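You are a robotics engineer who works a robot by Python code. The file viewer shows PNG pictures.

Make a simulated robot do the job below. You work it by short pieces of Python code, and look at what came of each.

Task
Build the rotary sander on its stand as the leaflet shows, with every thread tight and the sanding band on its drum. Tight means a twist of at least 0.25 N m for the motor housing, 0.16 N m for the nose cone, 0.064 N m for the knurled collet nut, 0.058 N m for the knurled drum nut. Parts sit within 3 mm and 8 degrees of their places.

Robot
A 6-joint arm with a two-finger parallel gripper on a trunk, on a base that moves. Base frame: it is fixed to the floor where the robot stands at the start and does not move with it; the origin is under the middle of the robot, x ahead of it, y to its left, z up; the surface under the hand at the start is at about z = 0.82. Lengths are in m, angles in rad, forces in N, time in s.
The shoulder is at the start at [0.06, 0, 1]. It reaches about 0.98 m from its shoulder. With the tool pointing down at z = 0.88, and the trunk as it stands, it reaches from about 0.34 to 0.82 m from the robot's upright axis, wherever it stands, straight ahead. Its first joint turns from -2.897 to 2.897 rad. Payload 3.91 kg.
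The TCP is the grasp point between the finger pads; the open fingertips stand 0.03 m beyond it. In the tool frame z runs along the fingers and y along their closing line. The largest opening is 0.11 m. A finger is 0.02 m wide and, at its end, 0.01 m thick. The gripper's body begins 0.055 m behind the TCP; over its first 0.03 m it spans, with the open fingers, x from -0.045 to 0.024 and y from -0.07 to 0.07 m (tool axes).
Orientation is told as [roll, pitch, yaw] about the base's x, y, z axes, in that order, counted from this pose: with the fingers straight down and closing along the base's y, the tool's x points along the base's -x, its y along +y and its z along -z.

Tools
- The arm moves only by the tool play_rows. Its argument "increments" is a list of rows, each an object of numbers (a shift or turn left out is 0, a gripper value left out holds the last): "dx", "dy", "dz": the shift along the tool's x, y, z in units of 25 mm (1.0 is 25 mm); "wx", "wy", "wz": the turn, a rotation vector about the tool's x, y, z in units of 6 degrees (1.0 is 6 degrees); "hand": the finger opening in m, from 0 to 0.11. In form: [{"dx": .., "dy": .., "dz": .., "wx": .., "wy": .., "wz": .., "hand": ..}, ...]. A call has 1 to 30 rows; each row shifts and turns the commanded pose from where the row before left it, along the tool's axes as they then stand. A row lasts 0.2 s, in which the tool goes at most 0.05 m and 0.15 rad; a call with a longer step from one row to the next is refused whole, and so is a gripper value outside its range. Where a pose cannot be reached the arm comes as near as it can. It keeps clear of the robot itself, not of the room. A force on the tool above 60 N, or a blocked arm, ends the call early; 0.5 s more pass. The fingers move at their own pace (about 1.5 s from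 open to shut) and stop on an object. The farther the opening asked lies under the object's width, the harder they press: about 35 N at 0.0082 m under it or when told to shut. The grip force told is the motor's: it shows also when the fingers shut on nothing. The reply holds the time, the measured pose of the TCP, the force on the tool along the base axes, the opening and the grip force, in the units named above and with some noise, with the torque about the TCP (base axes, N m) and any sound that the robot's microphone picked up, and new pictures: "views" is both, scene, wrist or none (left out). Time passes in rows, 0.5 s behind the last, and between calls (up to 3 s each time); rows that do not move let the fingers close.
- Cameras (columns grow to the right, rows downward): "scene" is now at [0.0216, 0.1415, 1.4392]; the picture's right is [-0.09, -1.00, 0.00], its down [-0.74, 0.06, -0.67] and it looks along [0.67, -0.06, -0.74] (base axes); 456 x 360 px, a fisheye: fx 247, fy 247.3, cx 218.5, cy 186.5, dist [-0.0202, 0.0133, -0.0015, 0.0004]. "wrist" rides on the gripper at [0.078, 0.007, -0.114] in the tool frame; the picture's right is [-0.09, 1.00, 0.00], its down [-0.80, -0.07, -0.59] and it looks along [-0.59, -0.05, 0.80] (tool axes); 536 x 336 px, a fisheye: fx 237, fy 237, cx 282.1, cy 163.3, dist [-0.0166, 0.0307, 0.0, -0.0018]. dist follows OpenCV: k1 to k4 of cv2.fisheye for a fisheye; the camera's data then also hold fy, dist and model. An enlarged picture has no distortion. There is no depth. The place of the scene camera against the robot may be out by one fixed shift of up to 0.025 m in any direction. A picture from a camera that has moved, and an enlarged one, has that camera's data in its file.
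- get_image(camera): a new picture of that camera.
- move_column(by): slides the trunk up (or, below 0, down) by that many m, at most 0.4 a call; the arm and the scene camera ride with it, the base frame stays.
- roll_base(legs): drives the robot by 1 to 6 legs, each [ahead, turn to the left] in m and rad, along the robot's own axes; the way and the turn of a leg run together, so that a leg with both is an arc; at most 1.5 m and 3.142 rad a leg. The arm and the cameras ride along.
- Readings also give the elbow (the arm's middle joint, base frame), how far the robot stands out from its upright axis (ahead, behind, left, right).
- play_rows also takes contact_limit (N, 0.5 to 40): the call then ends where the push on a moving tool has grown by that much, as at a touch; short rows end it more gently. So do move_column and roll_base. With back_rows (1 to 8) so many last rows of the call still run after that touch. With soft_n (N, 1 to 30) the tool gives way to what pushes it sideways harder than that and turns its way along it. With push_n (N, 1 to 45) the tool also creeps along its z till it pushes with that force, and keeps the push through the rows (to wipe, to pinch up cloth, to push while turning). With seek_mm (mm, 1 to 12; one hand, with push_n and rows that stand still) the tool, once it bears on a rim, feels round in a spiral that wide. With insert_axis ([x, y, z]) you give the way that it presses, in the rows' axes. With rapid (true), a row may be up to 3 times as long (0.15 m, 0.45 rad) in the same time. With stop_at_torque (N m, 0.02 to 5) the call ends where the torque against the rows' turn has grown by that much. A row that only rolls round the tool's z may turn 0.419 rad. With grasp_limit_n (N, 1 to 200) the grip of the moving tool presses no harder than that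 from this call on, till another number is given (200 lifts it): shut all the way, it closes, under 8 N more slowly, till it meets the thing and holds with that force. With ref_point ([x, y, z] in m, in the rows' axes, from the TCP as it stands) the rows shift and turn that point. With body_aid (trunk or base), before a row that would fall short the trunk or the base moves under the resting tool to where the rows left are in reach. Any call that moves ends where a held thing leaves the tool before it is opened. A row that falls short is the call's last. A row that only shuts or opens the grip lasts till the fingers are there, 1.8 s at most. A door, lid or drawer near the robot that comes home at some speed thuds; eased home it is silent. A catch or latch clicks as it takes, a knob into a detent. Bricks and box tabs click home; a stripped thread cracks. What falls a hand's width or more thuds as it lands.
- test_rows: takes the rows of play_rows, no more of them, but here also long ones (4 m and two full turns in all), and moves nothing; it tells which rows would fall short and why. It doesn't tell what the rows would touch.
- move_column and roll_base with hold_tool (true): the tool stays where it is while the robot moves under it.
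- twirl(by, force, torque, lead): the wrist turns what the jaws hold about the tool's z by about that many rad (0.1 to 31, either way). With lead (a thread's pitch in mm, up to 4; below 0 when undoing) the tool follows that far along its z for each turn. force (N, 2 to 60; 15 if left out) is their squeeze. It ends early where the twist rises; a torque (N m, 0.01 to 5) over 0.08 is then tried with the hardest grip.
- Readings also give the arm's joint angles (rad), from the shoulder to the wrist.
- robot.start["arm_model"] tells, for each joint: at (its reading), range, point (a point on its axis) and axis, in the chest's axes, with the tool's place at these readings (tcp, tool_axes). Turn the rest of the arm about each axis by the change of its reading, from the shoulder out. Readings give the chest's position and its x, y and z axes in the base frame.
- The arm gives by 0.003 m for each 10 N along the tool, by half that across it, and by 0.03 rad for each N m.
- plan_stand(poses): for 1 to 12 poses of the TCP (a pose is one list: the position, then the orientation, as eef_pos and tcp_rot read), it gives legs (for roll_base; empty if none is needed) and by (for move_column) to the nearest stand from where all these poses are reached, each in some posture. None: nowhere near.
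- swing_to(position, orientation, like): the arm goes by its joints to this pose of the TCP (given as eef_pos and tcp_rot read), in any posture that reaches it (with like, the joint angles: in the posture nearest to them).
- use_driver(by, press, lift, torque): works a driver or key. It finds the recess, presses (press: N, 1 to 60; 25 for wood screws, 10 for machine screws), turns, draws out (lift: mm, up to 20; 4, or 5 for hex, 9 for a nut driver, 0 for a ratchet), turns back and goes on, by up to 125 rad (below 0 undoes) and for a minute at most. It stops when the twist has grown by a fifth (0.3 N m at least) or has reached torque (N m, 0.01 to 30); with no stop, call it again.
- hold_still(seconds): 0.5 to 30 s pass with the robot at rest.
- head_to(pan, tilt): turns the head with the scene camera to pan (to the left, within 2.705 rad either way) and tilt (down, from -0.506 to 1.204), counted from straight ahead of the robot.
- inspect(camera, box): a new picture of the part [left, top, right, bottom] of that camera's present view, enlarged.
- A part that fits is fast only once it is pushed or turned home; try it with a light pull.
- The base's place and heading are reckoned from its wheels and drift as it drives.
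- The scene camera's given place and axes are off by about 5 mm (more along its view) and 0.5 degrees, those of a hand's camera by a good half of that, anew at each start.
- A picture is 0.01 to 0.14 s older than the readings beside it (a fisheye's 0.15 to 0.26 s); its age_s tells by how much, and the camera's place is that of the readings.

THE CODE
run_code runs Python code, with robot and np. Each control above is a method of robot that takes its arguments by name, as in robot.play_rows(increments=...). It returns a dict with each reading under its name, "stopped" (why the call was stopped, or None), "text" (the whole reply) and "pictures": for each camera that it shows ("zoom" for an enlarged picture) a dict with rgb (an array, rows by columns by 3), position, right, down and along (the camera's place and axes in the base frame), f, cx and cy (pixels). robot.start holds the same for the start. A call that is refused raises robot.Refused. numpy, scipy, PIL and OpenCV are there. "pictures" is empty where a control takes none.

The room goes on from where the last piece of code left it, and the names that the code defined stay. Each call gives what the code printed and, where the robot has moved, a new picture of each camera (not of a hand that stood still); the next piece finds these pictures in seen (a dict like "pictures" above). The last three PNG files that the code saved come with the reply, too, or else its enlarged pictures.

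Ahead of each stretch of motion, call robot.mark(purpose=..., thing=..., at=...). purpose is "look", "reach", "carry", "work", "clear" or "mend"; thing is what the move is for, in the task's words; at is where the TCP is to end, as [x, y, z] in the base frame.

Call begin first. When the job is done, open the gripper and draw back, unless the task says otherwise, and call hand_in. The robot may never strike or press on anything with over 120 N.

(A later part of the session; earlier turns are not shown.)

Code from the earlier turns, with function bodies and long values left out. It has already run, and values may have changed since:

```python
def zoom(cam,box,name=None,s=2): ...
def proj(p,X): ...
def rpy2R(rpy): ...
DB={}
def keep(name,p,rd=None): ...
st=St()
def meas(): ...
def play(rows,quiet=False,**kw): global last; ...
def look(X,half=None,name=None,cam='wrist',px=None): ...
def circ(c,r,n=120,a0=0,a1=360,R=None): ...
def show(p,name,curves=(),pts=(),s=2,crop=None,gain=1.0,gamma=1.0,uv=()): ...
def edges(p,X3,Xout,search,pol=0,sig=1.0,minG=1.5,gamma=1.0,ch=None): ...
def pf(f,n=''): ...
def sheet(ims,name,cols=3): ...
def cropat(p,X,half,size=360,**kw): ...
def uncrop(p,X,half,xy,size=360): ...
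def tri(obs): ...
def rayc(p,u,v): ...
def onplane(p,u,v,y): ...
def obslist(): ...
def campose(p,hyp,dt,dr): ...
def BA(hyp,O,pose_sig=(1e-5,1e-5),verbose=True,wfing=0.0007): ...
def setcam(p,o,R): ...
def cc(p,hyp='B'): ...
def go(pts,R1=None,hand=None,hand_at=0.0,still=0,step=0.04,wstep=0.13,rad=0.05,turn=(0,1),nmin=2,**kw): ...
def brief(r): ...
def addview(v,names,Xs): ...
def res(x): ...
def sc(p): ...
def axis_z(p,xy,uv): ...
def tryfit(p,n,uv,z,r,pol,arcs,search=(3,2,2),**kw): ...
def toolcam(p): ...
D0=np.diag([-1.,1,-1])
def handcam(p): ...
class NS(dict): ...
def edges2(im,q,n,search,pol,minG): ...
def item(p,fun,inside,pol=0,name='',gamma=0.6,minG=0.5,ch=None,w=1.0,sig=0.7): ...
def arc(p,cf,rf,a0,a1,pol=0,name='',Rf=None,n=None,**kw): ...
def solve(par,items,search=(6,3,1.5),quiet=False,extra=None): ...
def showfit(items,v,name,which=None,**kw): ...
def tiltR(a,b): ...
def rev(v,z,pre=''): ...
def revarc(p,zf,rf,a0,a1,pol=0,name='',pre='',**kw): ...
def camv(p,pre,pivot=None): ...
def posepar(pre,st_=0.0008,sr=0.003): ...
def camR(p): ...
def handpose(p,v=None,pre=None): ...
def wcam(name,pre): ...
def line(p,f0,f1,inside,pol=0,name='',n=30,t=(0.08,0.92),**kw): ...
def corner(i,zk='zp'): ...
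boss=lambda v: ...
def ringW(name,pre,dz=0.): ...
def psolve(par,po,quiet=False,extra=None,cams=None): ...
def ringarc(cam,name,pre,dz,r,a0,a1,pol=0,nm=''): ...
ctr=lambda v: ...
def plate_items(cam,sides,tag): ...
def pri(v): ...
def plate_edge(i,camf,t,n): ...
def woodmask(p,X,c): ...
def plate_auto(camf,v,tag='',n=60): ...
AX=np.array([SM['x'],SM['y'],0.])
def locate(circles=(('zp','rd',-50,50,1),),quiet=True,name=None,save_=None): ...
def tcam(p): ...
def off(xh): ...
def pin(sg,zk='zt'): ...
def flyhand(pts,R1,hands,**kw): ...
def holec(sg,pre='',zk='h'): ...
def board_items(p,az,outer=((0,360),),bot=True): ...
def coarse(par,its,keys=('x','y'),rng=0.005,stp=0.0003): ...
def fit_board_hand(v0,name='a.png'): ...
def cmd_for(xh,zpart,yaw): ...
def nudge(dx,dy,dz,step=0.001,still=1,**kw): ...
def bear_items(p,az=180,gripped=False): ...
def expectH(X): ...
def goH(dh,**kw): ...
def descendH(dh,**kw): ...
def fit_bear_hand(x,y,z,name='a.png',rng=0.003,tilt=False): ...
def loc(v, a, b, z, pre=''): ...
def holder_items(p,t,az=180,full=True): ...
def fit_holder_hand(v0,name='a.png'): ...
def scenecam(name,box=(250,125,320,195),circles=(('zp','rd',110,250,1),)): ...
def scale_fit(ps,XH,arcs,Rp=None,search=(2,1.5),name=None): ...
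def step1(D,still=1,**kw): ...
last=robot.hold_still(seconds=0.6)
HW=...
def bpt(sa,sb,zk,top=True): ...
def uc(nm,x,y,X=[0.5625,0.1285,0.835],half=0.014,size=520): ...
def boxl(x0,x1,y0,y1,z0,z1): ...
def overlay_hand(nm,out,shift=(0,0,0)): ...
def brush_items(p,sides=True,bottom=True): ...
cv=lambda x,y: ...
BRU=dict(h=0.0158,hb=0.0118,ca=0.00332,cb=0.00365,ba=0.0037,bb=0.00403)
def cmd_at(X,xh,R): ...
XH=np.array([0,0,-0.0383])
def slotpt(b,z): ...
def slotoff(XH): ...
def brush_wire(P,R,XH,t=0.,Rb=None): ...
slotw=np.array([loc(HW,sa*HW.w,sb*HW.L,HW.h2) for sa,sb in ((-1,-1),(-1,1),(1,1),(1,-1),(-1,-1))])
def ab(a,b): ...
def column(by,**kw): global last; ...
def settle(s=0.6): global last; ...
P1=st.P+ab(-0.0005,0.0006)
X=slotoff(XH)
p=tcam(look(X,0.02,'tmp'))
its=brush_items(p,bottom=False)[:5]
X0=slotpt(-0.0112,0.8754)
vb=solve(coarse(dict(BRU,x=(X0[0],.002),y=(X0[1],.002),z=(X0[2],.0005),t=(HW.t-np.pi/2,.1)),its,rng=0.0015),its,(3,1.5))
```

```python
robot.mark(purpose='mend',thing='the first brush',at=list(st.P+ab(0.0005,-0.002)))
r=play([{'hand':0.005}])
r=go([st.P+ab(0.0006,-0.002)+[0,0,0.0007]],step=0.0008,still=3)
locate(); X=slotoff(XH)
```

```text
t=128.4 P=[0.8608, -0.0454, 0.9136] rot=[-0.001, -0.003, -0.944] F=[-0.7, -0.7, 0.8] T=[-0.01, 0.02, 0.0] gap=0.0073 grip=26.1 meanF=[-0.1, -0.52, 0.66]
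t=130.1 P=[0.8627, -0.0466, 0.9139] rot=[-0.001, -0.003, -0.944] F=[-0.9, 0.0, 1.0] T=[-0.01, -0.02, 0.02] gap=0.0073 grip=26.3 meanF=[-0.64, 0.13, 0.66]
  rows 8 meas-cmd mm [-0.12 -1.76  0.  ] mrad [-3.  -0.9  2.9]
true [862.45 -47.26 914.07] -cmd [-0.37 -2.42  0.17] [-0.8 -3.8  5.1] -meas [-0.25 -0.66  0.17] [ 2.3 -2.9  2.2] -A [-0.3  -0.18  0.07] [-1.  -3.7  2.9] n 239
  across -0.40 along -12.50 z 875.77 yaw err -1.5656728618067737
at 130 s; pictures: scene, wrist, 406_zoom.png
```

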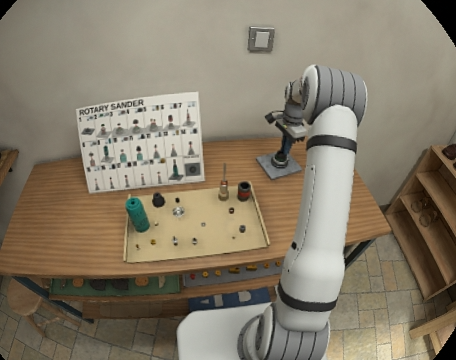

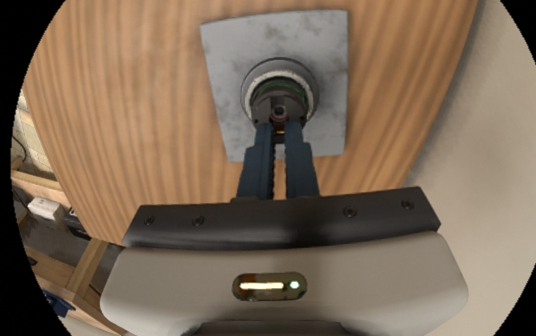

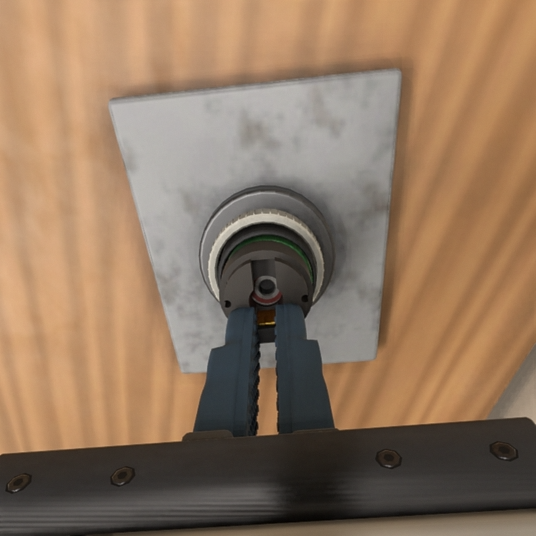

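```python
robot.mark(purpose='clear',thing='the first brush',at=list(st.P))
r=play([{'hand':0.014},{'dx':0.},{'dx':0.}])
locate(); X=slotoff(XH)
p=tcam(look(slotpt(0,0.885),0.025,'tmp'))
its=brush_items(p,bottom=False)[:5]
X0=slotpt(-0.012,0.8754)
vb=solve(coarse(dict(BRU,x=(X0[0],.002),y=(X0[1],.002),z=X0[2],t=(HW.t-np.pi/2,.1)),its,rng=0.0015),its,(3,1.5))
def holder_top_items(p,az,slots=(1,)):
    k=dict(gamma=0.5,minG=0.3)
    its=[revarc(p,'h1','ro',az-60,az+60,0,'sh',**k),revarc(p,'h2','rsp',az-70,az-20,0,'sp',**k),revarc(p,'h2','rsp',az+20,az+70,0,'sp',**k)]
    for sa in(-1,1):
        for sb in slots: its.append(line(p,lambda v,sa=sa,sb=sb:loc(v,sa*v.w,sb*0.0065,v.h2),lambda v,sa=sa,sb=sb:loc(v,sa*v.w,sb*0.016,v.h2),lambda v,sb=sb:loc(v,0,sb*0.01,v.h2),0,'sl',n=14,**k))
    return its
its2=holder_top_items(p,np.degrees(HW.t)+90)
H2=solve({**HW,'x':(HW.x,.002),'y':(HW.y,.002),'t':(HW.t,.05)},its2,(5,3,1.5))
show(p,'a.png',[it.fun(vb) for it in its]+[it.fun(H2) for it in its2],gamma=0.5)
d=np.array([vb.x-H2.x,vb.y-H2.y]); print('brush across, along',d@[np.cos(H2.t),np.sin(H2.t)]*1000,d@[-np.sin(H2.t),np.cos(H2.t)]*1000,'holder-AX',(np.array([H2.x,H2.y])-AX[:2])*1000)
```

```text
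t=131.1 P=[0.8629, -0.0465, 0.9139] rot=[-0.001, -0.003, -0.944] F=[-0.6, 0.1, 1.1] T=[-0.01, -0.01, 0.01] gap=0.0141 grip=0.1 meanF=[0.11, -0.08, 0.44]
true [862.6  -47.24 914.07] -cmd [-0.22 -2.4   0.17] [ 0.1 -4.3  5. ] -meas [-0.3  -0.74  0.17] [ 3.2 -3.4  2.1] -A [-0.27 -0.2   0.1 ] [-0.4 -4.1  2.7] n 236
  across -0.24 along -12.56 z 875.77 yaw err -1.56577786307636
x=862.47(0.02)  y=-46.85(0.02)  t=-943.72(8.68)
   near 10/14 m-0.88 s0.38; far 14/14 m-0.03 s0.12; l 8/14 m-0.29 s0.58; r 14/14 m-0.36 s0.49; base 14/14 m0.16 s0.16
x=855.86(0.01)  y=-37.11(0.01)  t=616.54(1.62)
   sh 45/46 m-0.00 s0.34; sp 16/19 m0.17 s0.51; sp 19/19 m0.07 s0.27; sl 14/14 m-0.06 s0.08; sl 14/14 m-0.07 s0.18
brush across, along -0.2395698396851897 -11.769645214966681 holder-AX [ 0.0545 -0.7357]
at 131 s; pictures: scene, wrist, a.png
```

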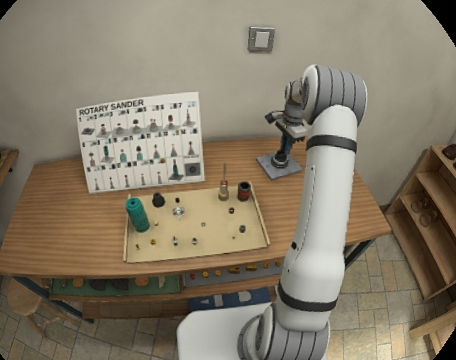

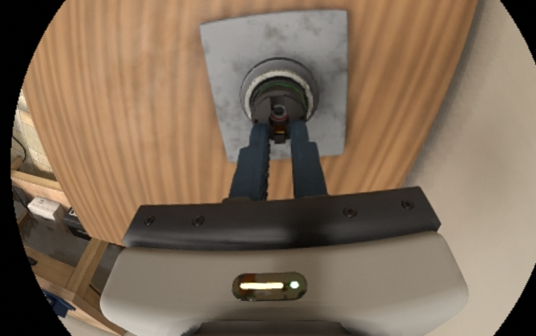

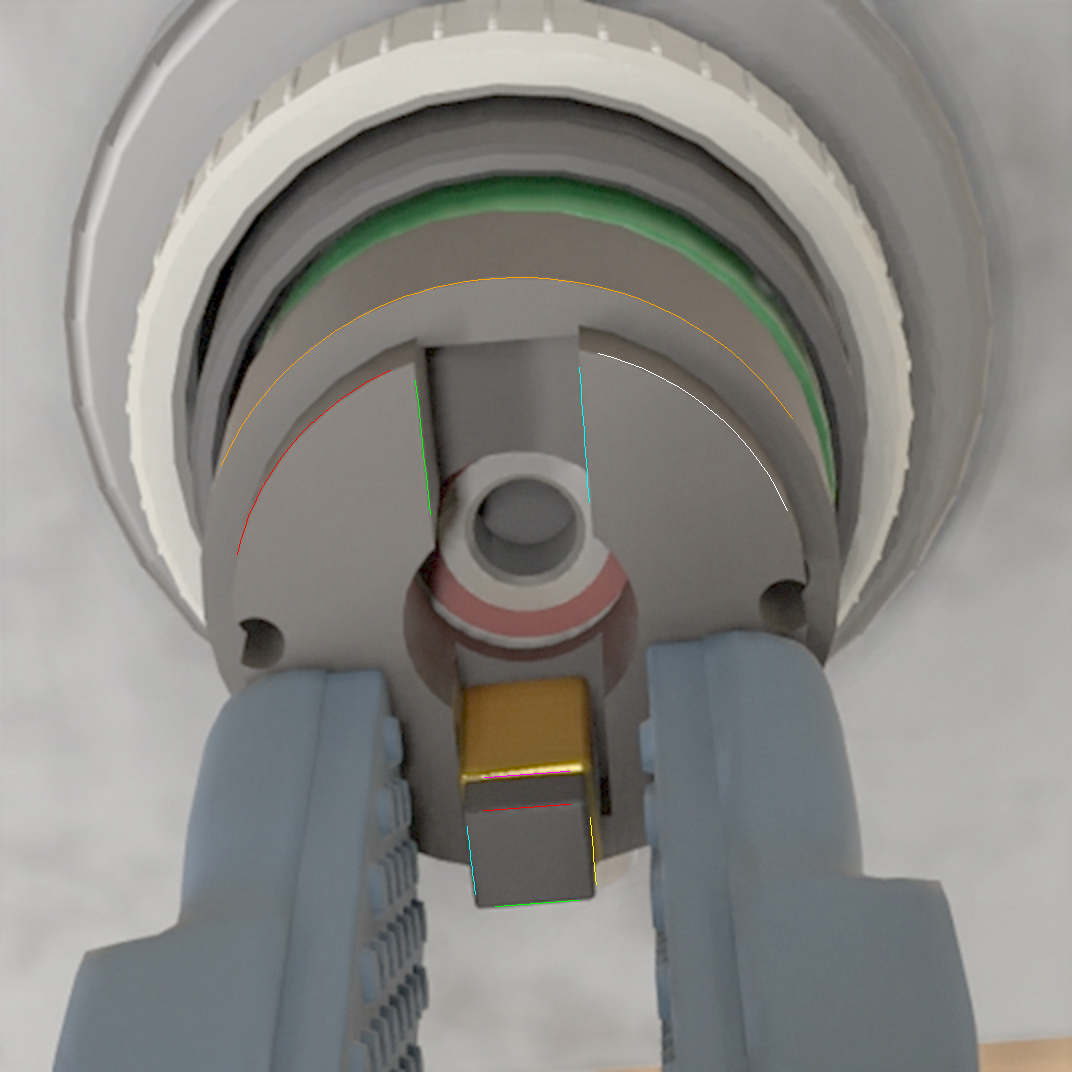

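```python
HW=H2; OFFS=np.array([0.0004,-0.0015,0.0005])
br2=np.array([0.6750,0.1452,0.828]); yaw2=0.283; PIT=np.radians(12); R2=rpy2R([0,PIT,yaw2]); H2R=R2@D0
fw=np.array([np.cos(yaw2),np.sin(yaw2),0]); tipc_=br2+fw*0.002+[0,0,0.0093]; grasp=tipc_+H2R[:,2]*0.030
hover=grasp+H2R[:,2]*0.024; via=grasp+H2R[:,2]*0.16
print(grasp,hover,via)
robot.mark(purpose='reach',thing='the second brush',at=list(grasp))
r=flyhand([[st.P[0],st.P[1],1.0],via-OFFS,hover-OFFS],R2,[(0.15,0.016)],rad=0.05,turn=(0.1,0.65),still=4,step=0.035)
p=cc(look(br2+[0,0,0.01],0.035,'w_br3')); show(p,'a.png',pts=[br2+[0,0,0.0158]],gamma=0.7)
show(keep('s41',zoom('scene',[180,125,260,205])),'b.png',gamma=0.7)
q=zoom('wrist',[400,60,536,300]); show(q,'c.png')
```

```text
[0.6829 0.1475 0.8666] [0.6877 0.1489 0.8901] [0.7149 0.1568 1.0231]
t=136.2 P=[0.6877, 0.1487, 0.8894] rot=[0.001, 0.214, 0.282] F=[-0.5, -0.4, -0.5] T=[0.01, -0.01, 0.0] gap=0.0162 grip=0.0 meanF=[-0.06, -0.19, 0.14]
  rows 25 meas-cmd [ 0.4  -1.69 -0.22]
at 136 s; pictures: scene, wrist, a.png, b.png, c.png
```

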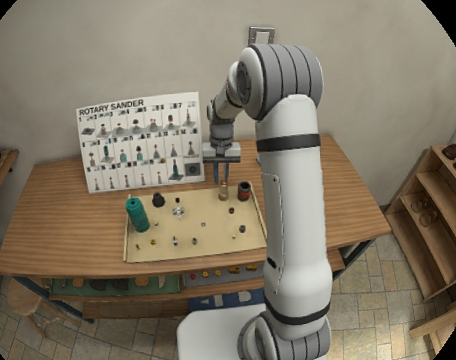

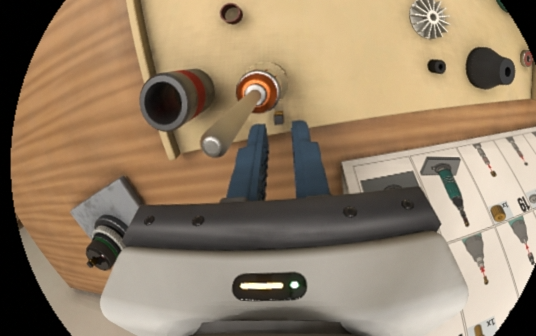

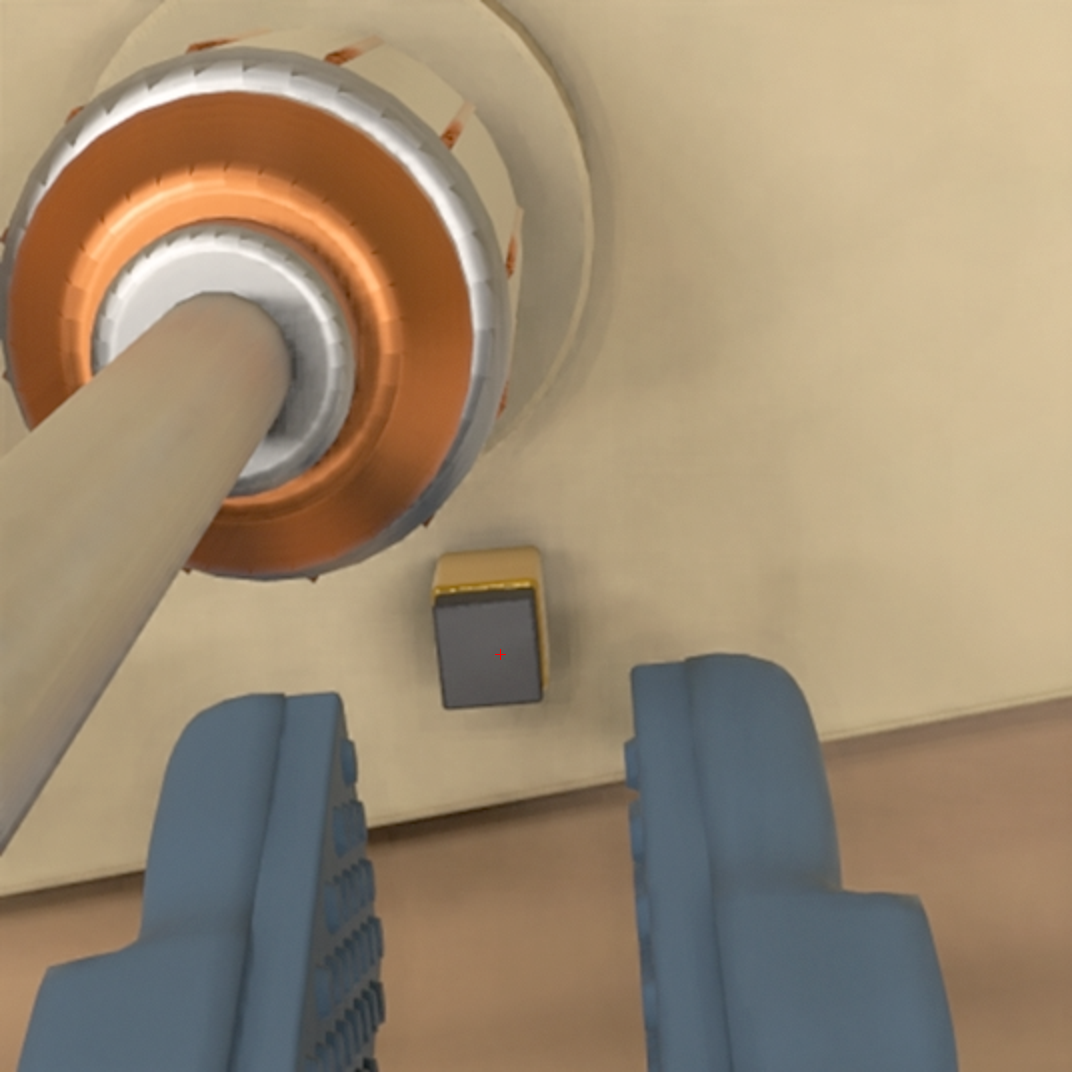

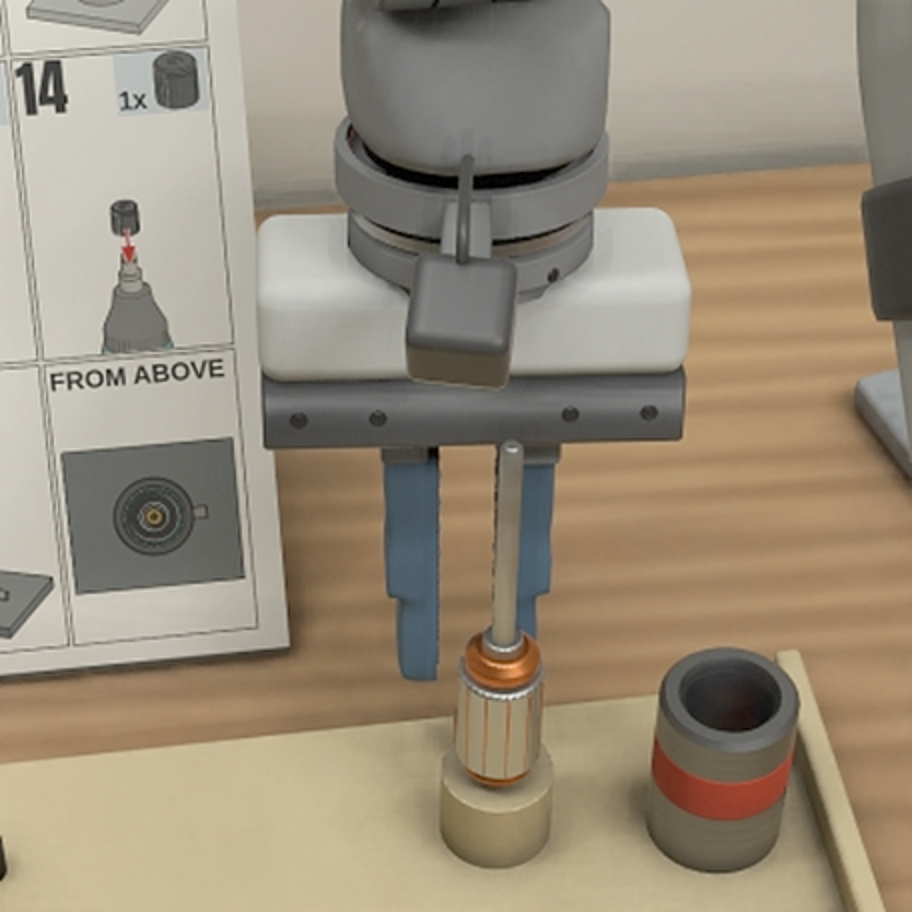

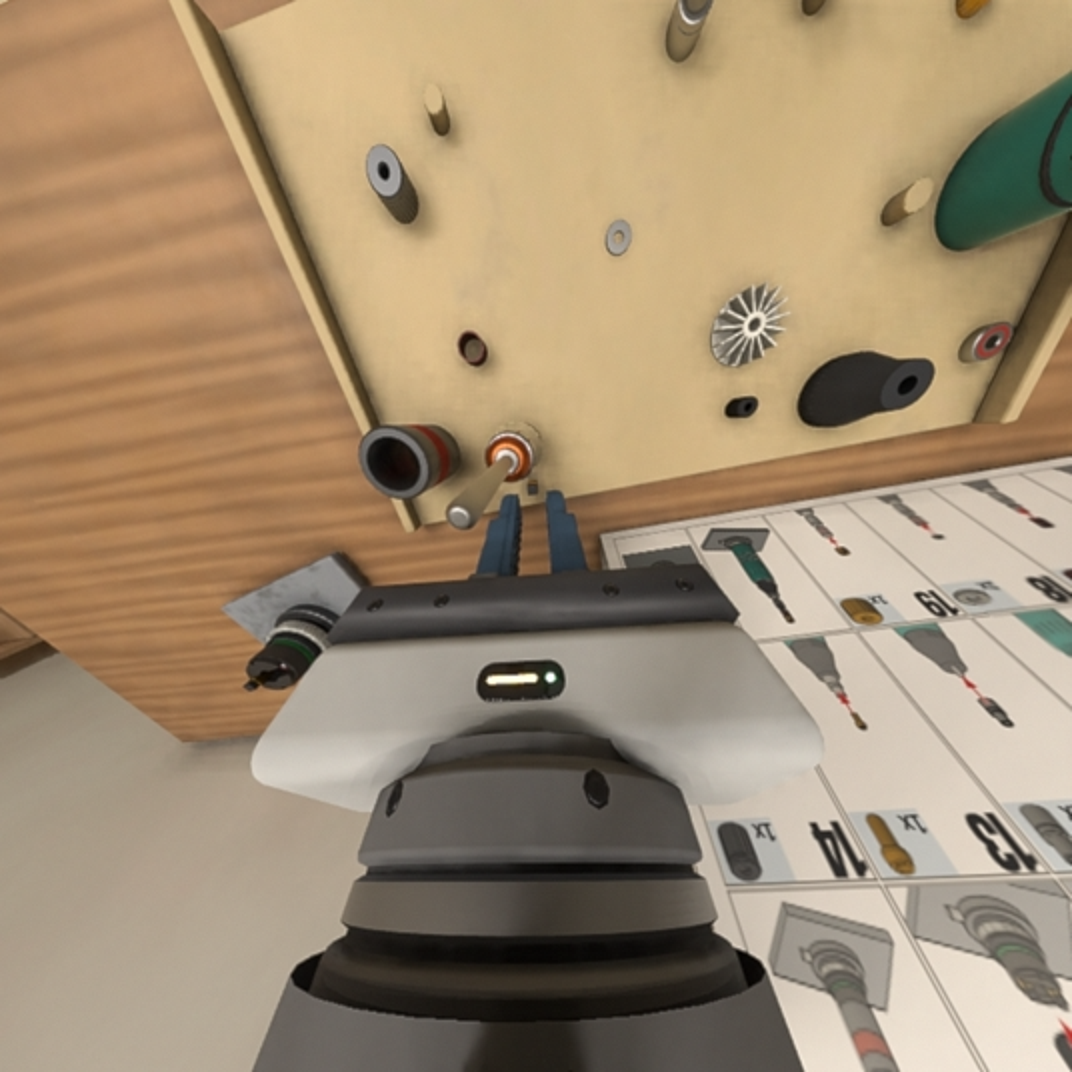

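```python
BR2=dict(BRU,ca=0.00365,cb=0.0033,ba=0.00403,bb=0.0037)
its=brush_items(p)
vb=solve(coarse(dict(BR2,x=(br2[0],.003),y=(br2[1],.003),z=(0.828,0.0007),t=(yaw2,.1)),its,rng=0.002),its,(3,1.5)); u=proj(p,br2); showfit(its,vb,'a.png',crop=(u[0]-70,u[1]-60,u[0]+70,u[1]+80),s=6)
q=cc(look([0.677,0.065,0.865],0.04,'w41stator')); show(q,'b.png',gamma=0.6)
q=cc(look([0.651,0.130,0.95],px=60,name='w41arm')); show(q,'c.png',gamma=0.8)
```

```text
x=675.23(0.11)  y=144.26(0.02)  z=827.85(0.45)  t=247.53(6.60)
   near 10/14 m0.82 s0.32; far 14/14 m0.32 s0.32; l 10/14 m-0.77 s0.51; r 14/14 m0.03 s0.47; base 14/14 m0.32 s0.34; bot 7/14 m-1.06 s0.22; sil 14/14 m0.09 s0.13; sil 14/14 m-0.24 s0.41
at 136 s; pictures: a.png, b.png, c.png
```

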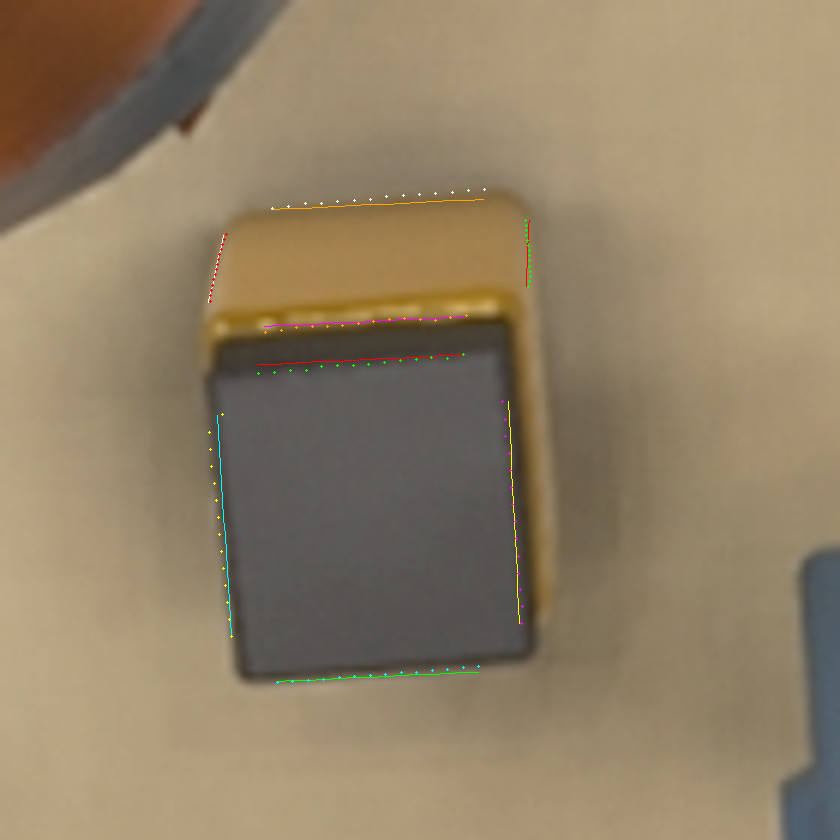

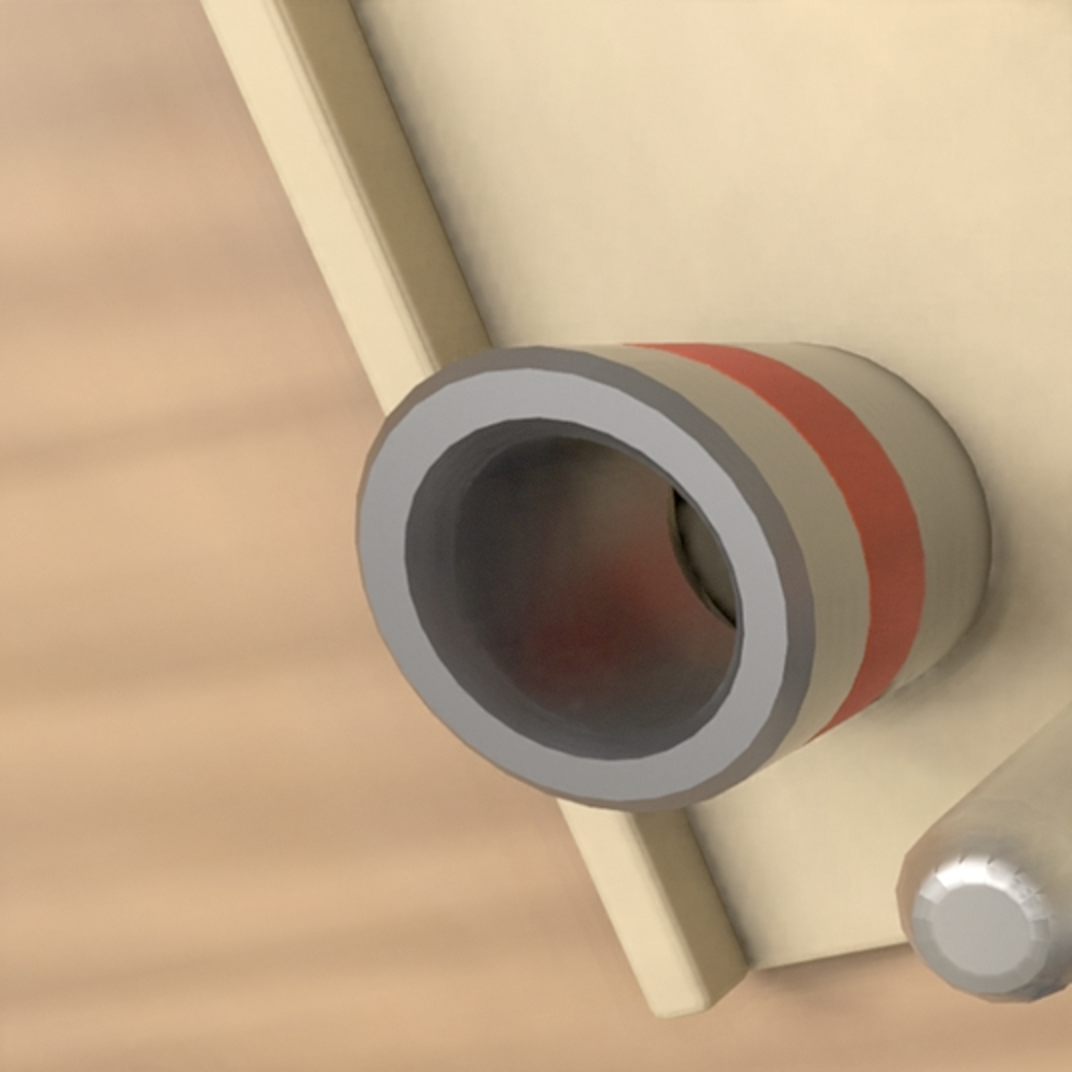

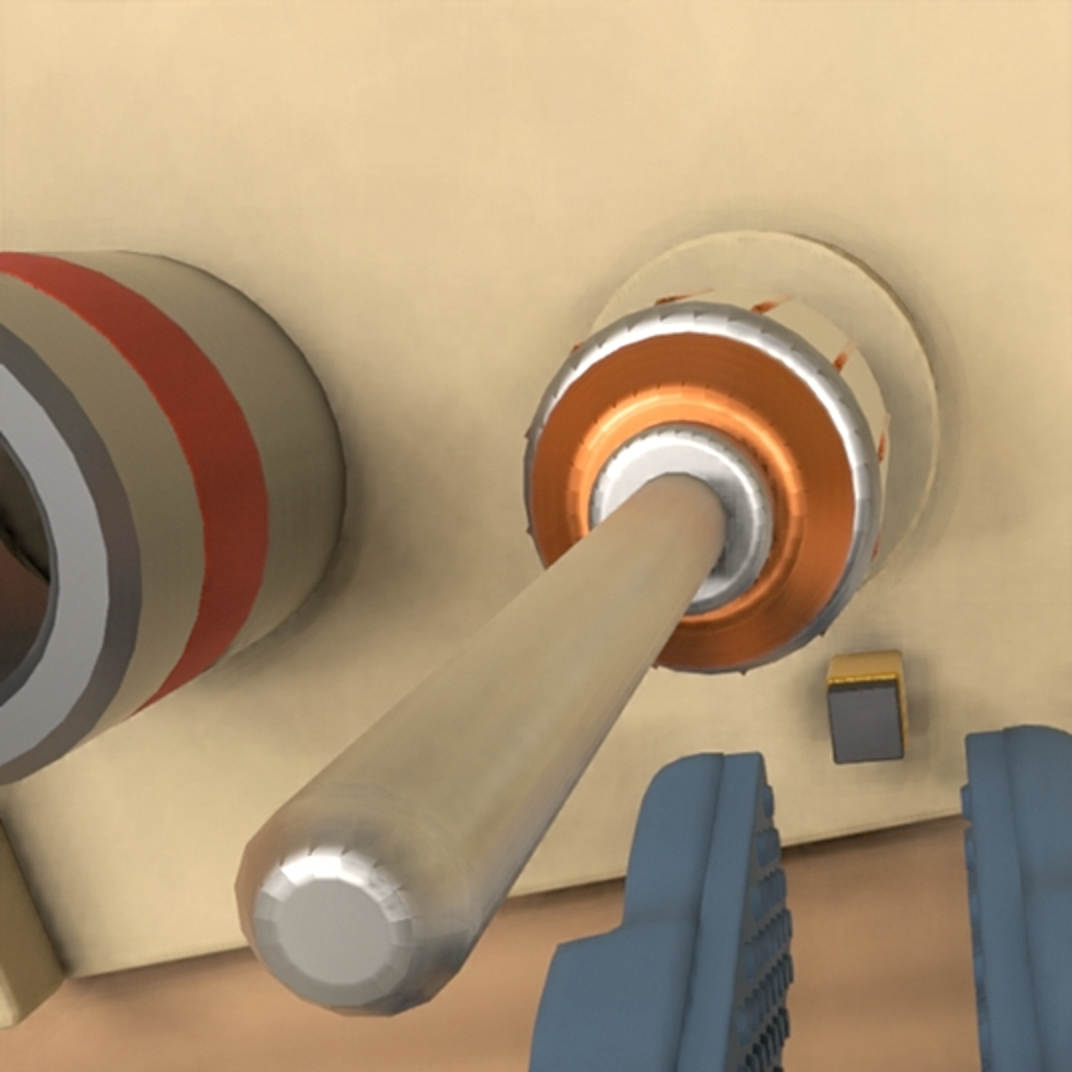

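```python
p=look([0.67523,0.14426,0.84],0.03,'b2chk')
Pm,Rm=meas(); H2=Rm@D0
Xb=np.array([0.67523,0.14426,0.8279])
print('brush base in H',np.round(expectH(Xb)*1000,2),'brush top',np.round(expectH(Xb+[0,0,0.0158])*1000,2))
print('grasp',grasp,'st.P',st.P, 'H2R',H2R)
show(p,'a.png')
```

```text
brush base in H [  0.15  -0.86 -62.9 ] brush top [ -3.21  -0.84 -47.46]
grasp [0.6829 0.1475 0.8666] st.P [0.6873 0.1504 0.8896] H2R [[ 0.9392 -0.2792  0.1996]
 [ 0.2731  0.9602  0.0581]
 [-0.2079 -0.      0.9781]]
at 136 s; pictures: a.png
```

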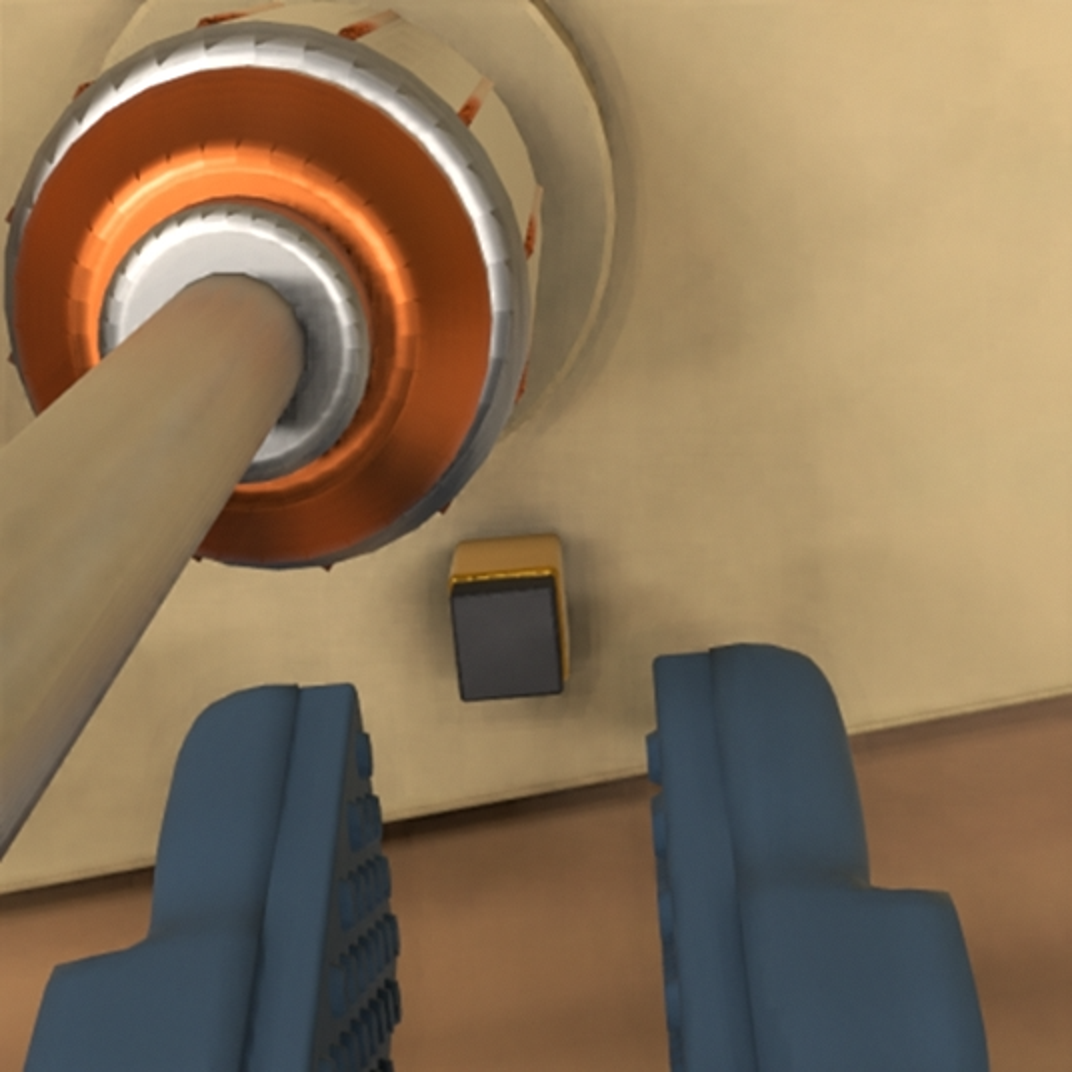

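```python
descendH([-0.001,-0.0008,-0.0245],step=0.01,still=2)
p=look([0.67523,0.14426,0.84],0.02,'b2chk')
print('brush base in H',np.round(expectH(Xb)*1000,2), last['wrist_force'])
show(p,'a.png',s=1.5)
```

```text
t=137.5 P=[0.6839, 0.1463, 0.8652] rot=[0.001, 0.214, 0.282] F=[-0.5, 0.0, 0.2] T=[-0.01, 0.03, 0.01] gap=0.0162 grip=0.0 meanF=[0.23, -0.09, 0.35]
  rows 6 meas-cmd mm [ 2.21 -1.63 -0.66] mrad [-0.3  4.7 -1.2]
brush base in H [ -0.77   0.41 -38.34] [-0.5, 0.0, 0.2]
at 138 s; pictures: scene, wrist, a.png
```

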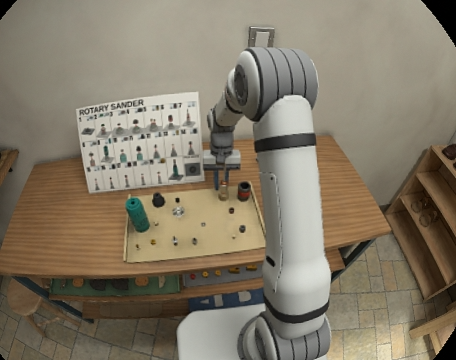

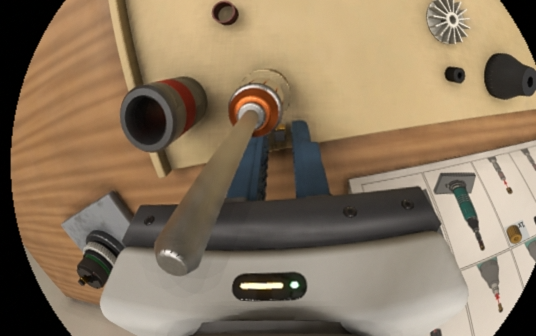

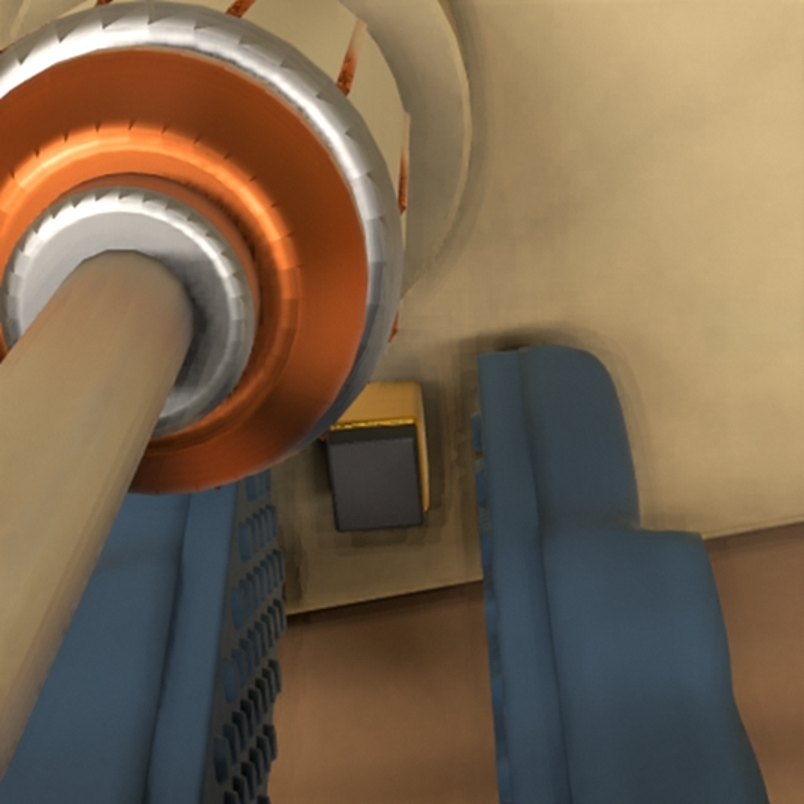

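```python
r=play([{'hand':0.004}]+[{'dx':0.0}]*3,grasp_limit_n=10)
p=look([0.67523,0.14426,0.84],0.02,'b2hold')
show(p,'a.png',s=1.5)
```

```text
t=139.1 P=[0.6842, 0.1465, 0.8647] rot=[0.001, 0.214, 0.282] F=[0.6, -0.2, -0.3] T=[0.01, -0.02, 0.0] gap=0.007 grip=9.6 meanF=[0.15, -0.22, 0.0]
at 139 s; pictures: scene, wrist, a.png
```

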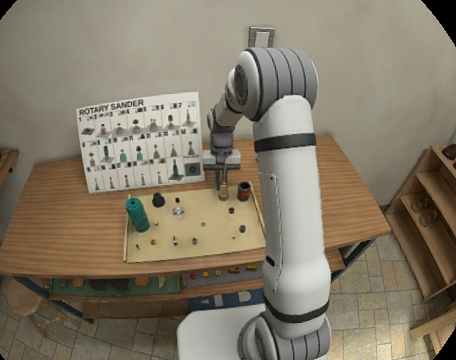

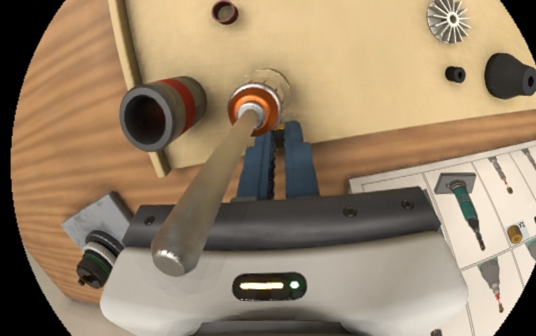

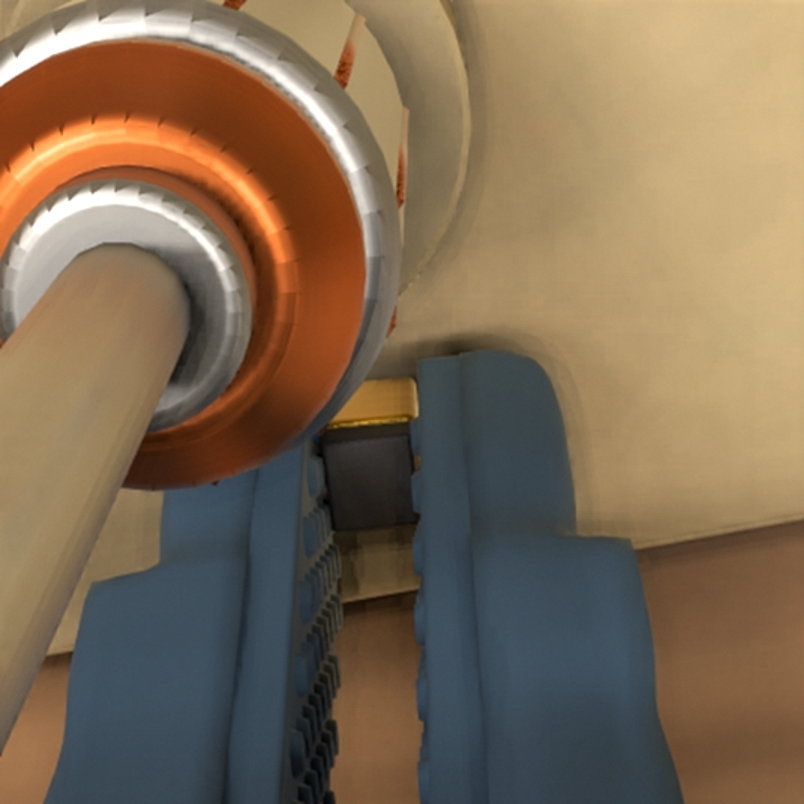

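```python
pw=cc(DB['b2hold'])
its=brush_items(pw,sides=False)[:4]
for it in its: pass
v=solve({**BR2,'x':(0.6752,0.002),'y':(0.1443,0.0005),'z':(0.8279,0.001),'t':(0.283,0.03)},its,(14,6,3))
showfit(its,v,'a.png')
P_,R_=handpose(DB['b2hold'],NS(hx=0,hy=0,hz=0,ha=0,hb=0,hc=0),'h')
XB2=R_.T@(np.array([v.x,v.y,v.z])-P_); print('XB2',XB2*1000)
```

```text
x=676.03(0.23)  y=144.31(0.50)  z=828.78(0.54)  t=297.38(10.02)
   near 13/14 m0.33 s0.27; far 10/14 m0.14 s0.52; base 14/14 m-0.15 s0.20; bot 5/14 m-1.00 s0.74
XB2 [ -0.6341   0.1366 -36.8974]
at 139 s; pictures: a.png
```

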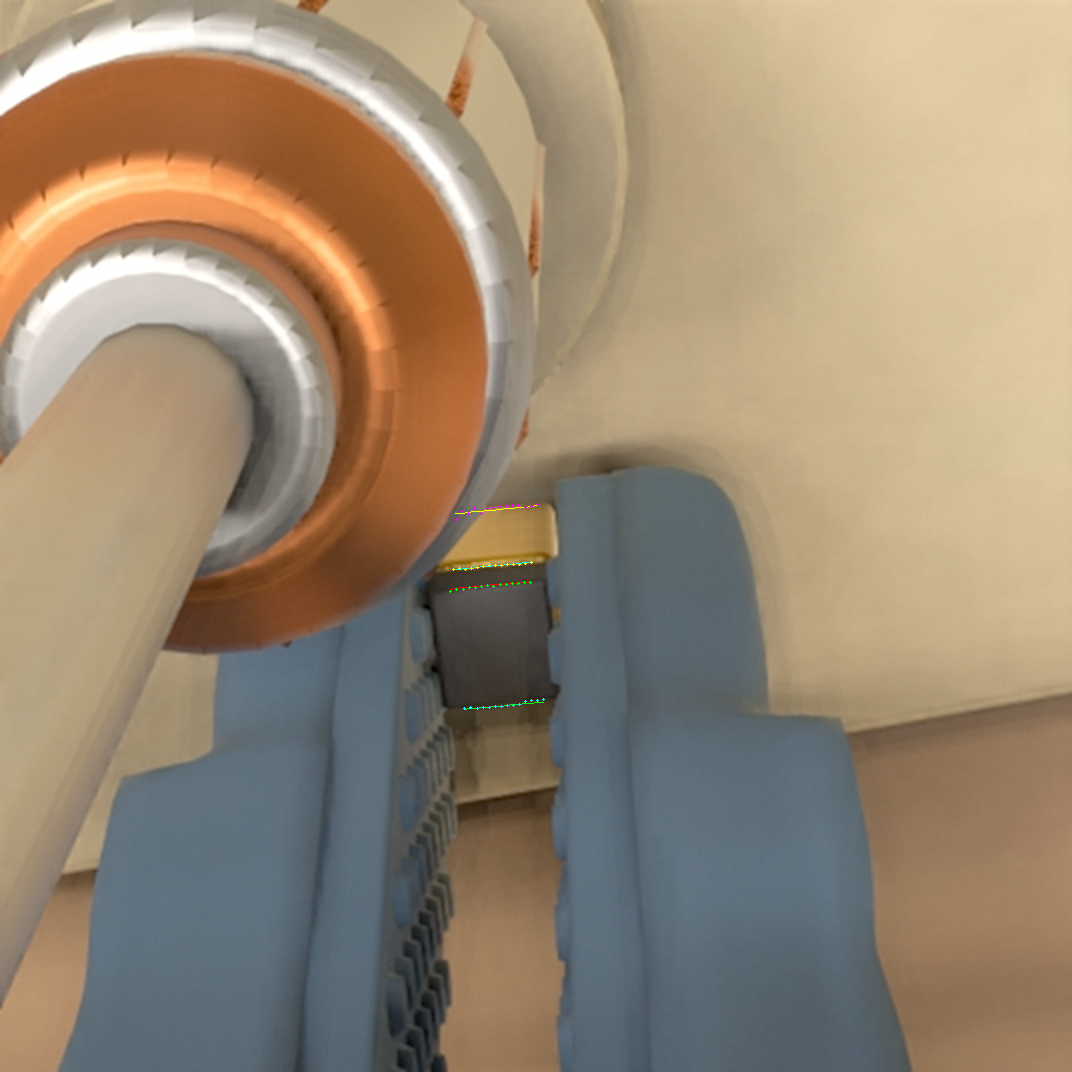

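```python
R3=rpy2R([0,np.radians(12),HW.t])
tgt=cmd_at(slotpt(0.0115,0.8843+0.010),XB2,R3); print(tgt)
robot.mark(purpose='carry',thing='second brush',at=[float(x) for x in tgt])
H2R=st.R@D0
via=st.P+H2R[:,2]*0.150; print(via)
go([via,np.array([0.80,0.05,1.0]),tgt+[0,0,0.04],tgt],R1=R3,turn=(0.4,0.85),still=4,rad=0.03)
locate(); slotoff(XB2)
p=look(st.tP+st.tR@XB2,0.028,'b2hov'); show(p,'a.png')
```

```text
[ 0.8557 -0.0215  0.9298]
[0.7116 0.1566 1.0126]
t=142.8 P=[0.857, -0.0224, 0.9296] rot=[0.0, 0.212, 0.62] F=[0.0, -0.5, -0.3] T=[-0.01, 0.0, 0.02] gap=0.007 grip=9.5 meanF=[-0.25, 0.08, -0.34]
  rows 18 meas-cmd mm [ 1.34 -0.85 -0.16] mrad [-1.5  2.1  3.5]
true [857.99 -21.35 929.66] -cmd [ 2.34  0.19 -0.1 ] [1.3 2.6 3.7] -meas [0.99 1.05 0.06] [2.8 0.5 0.2] -A [1.04 2.13 1.52] [ 2.9 -1.6  0.9] n 239
  across 2.51 along 11.82 z 893.71 yaw err 0.0042501060068084184
at 143 s; pictures: scene, wrist, a.png
```

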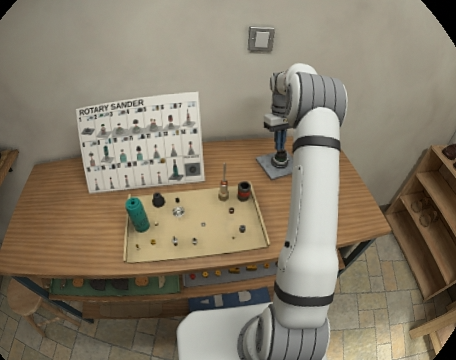

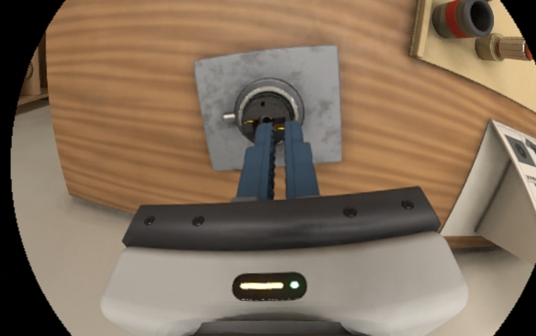

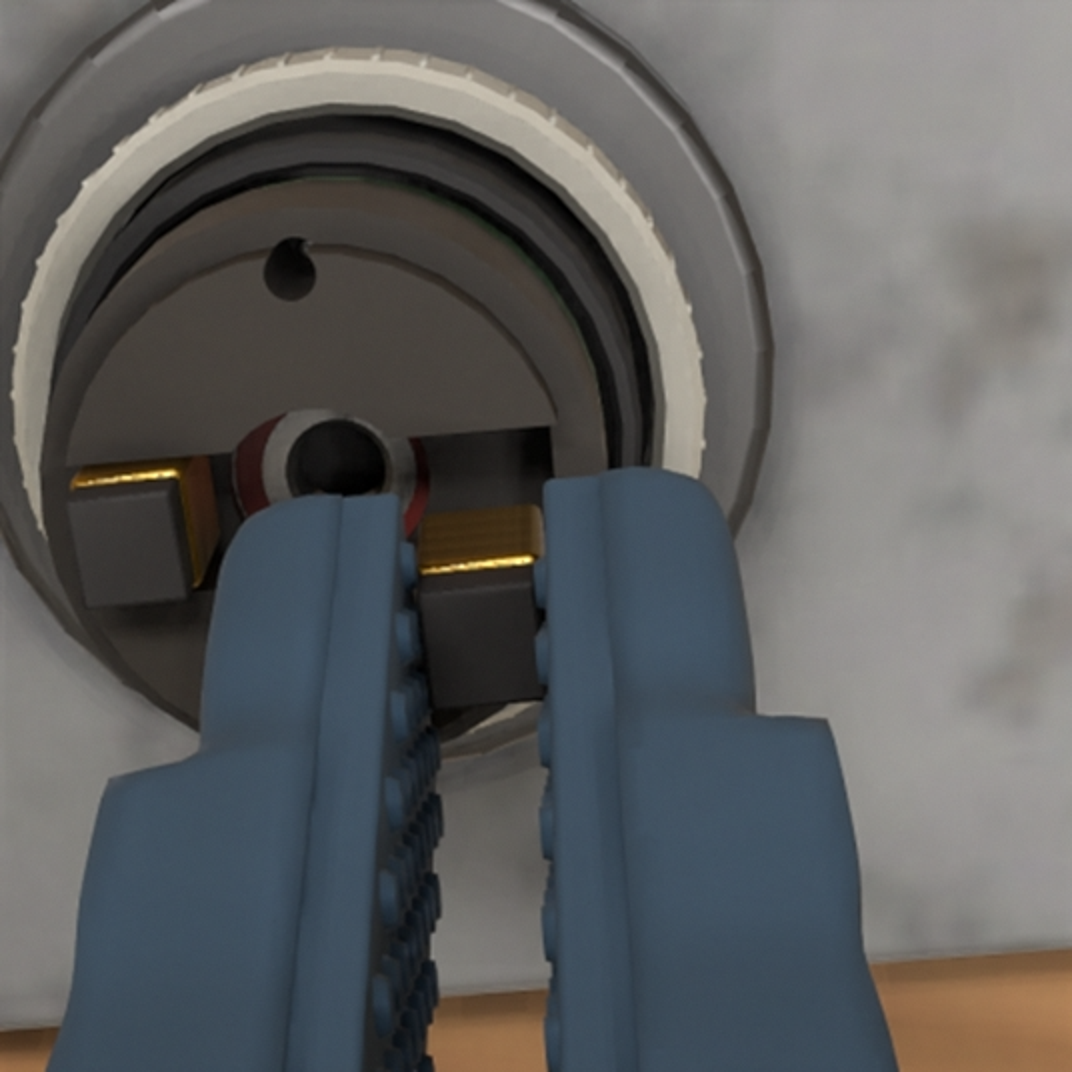

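```python
pt=tcam(DB['b2hov'])
X0=st.tP+st.tR@XB2
its=brush_items(pt,sides=False)
v=solve({**BR2,'x':(X0[0],0.002),'y':(X0[1],0.001),'z':(X0[2],0.002),'t':(HW.t,0.03),'a':(0,0.03),'b':(0,0.03)},its,(8,4,2))
XB2n=st.tR.T@(np.array([v.x,v.y,v.z])-st.tP); print(XB2n*1000); slotoff(XB2n)
showfit(its,v,'a.png')
print(dict(HW))
sl=[np.array([loc(HW,sa*0.00458,sb*0.01567,0.8843-HW.z) for sa,sb in ((-1,-1),(-1,1),(1,1),(1,-1),(-1,-1))]), circ([HW.x,HW.y,0.8843],0.017)]
show(pt,'b.png',curves=sl+brush_wire(np.zeros(3),np.eye(3),np.array([v.x,v.y,v.z]),t=v.t+np.pi/2),gamma=0.7)
```

```text
x=849.99(0.14)  y=-26.63(0.08)  z=898.02(0.57)  t=638.64(9.34)  a=-5.12(5.91)  b=-3.88(4.77)
   near 14/14 m-0.31 s0.27; far 3/14 m1.92 s0.74; base 14/14 m0.51 s0.16; bot 14/14 m-0.11 s0.14; sil 11/14 m-0.34 s0.52; sil 14/14 m-0.12 s0.20
[ -2.7474   0.2738 -32.9464]
  across 1.27 along 11.94 z 898.02 yaw err 0.0042501060068084184
{'h1': np.float64(0.011949407455029001), 'h2': np.float64(0.016042646637263132), 'rh': 0.01563, 'rhh': np.float64(0.0015926247827633114), 'ro': np.float64(0.01922381569054445), 'rsp': np.float64(0.01697384959006649), 'rc': np.float64(0.006939980434385149), 'w': np.float64(0.004578115891285441), 'z': np.float64(0.8682719566313538), 'L': np.float64(0.015672939589222057), 'hf': np.float64(0.007110077527828054), 'x': np.float64(0.8558609552518396), 'y': np.float64(-0.037113136871900744), 't': np.float64(0.6165357430311277)}
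at 143 s; pictures: a.png, b.png
```

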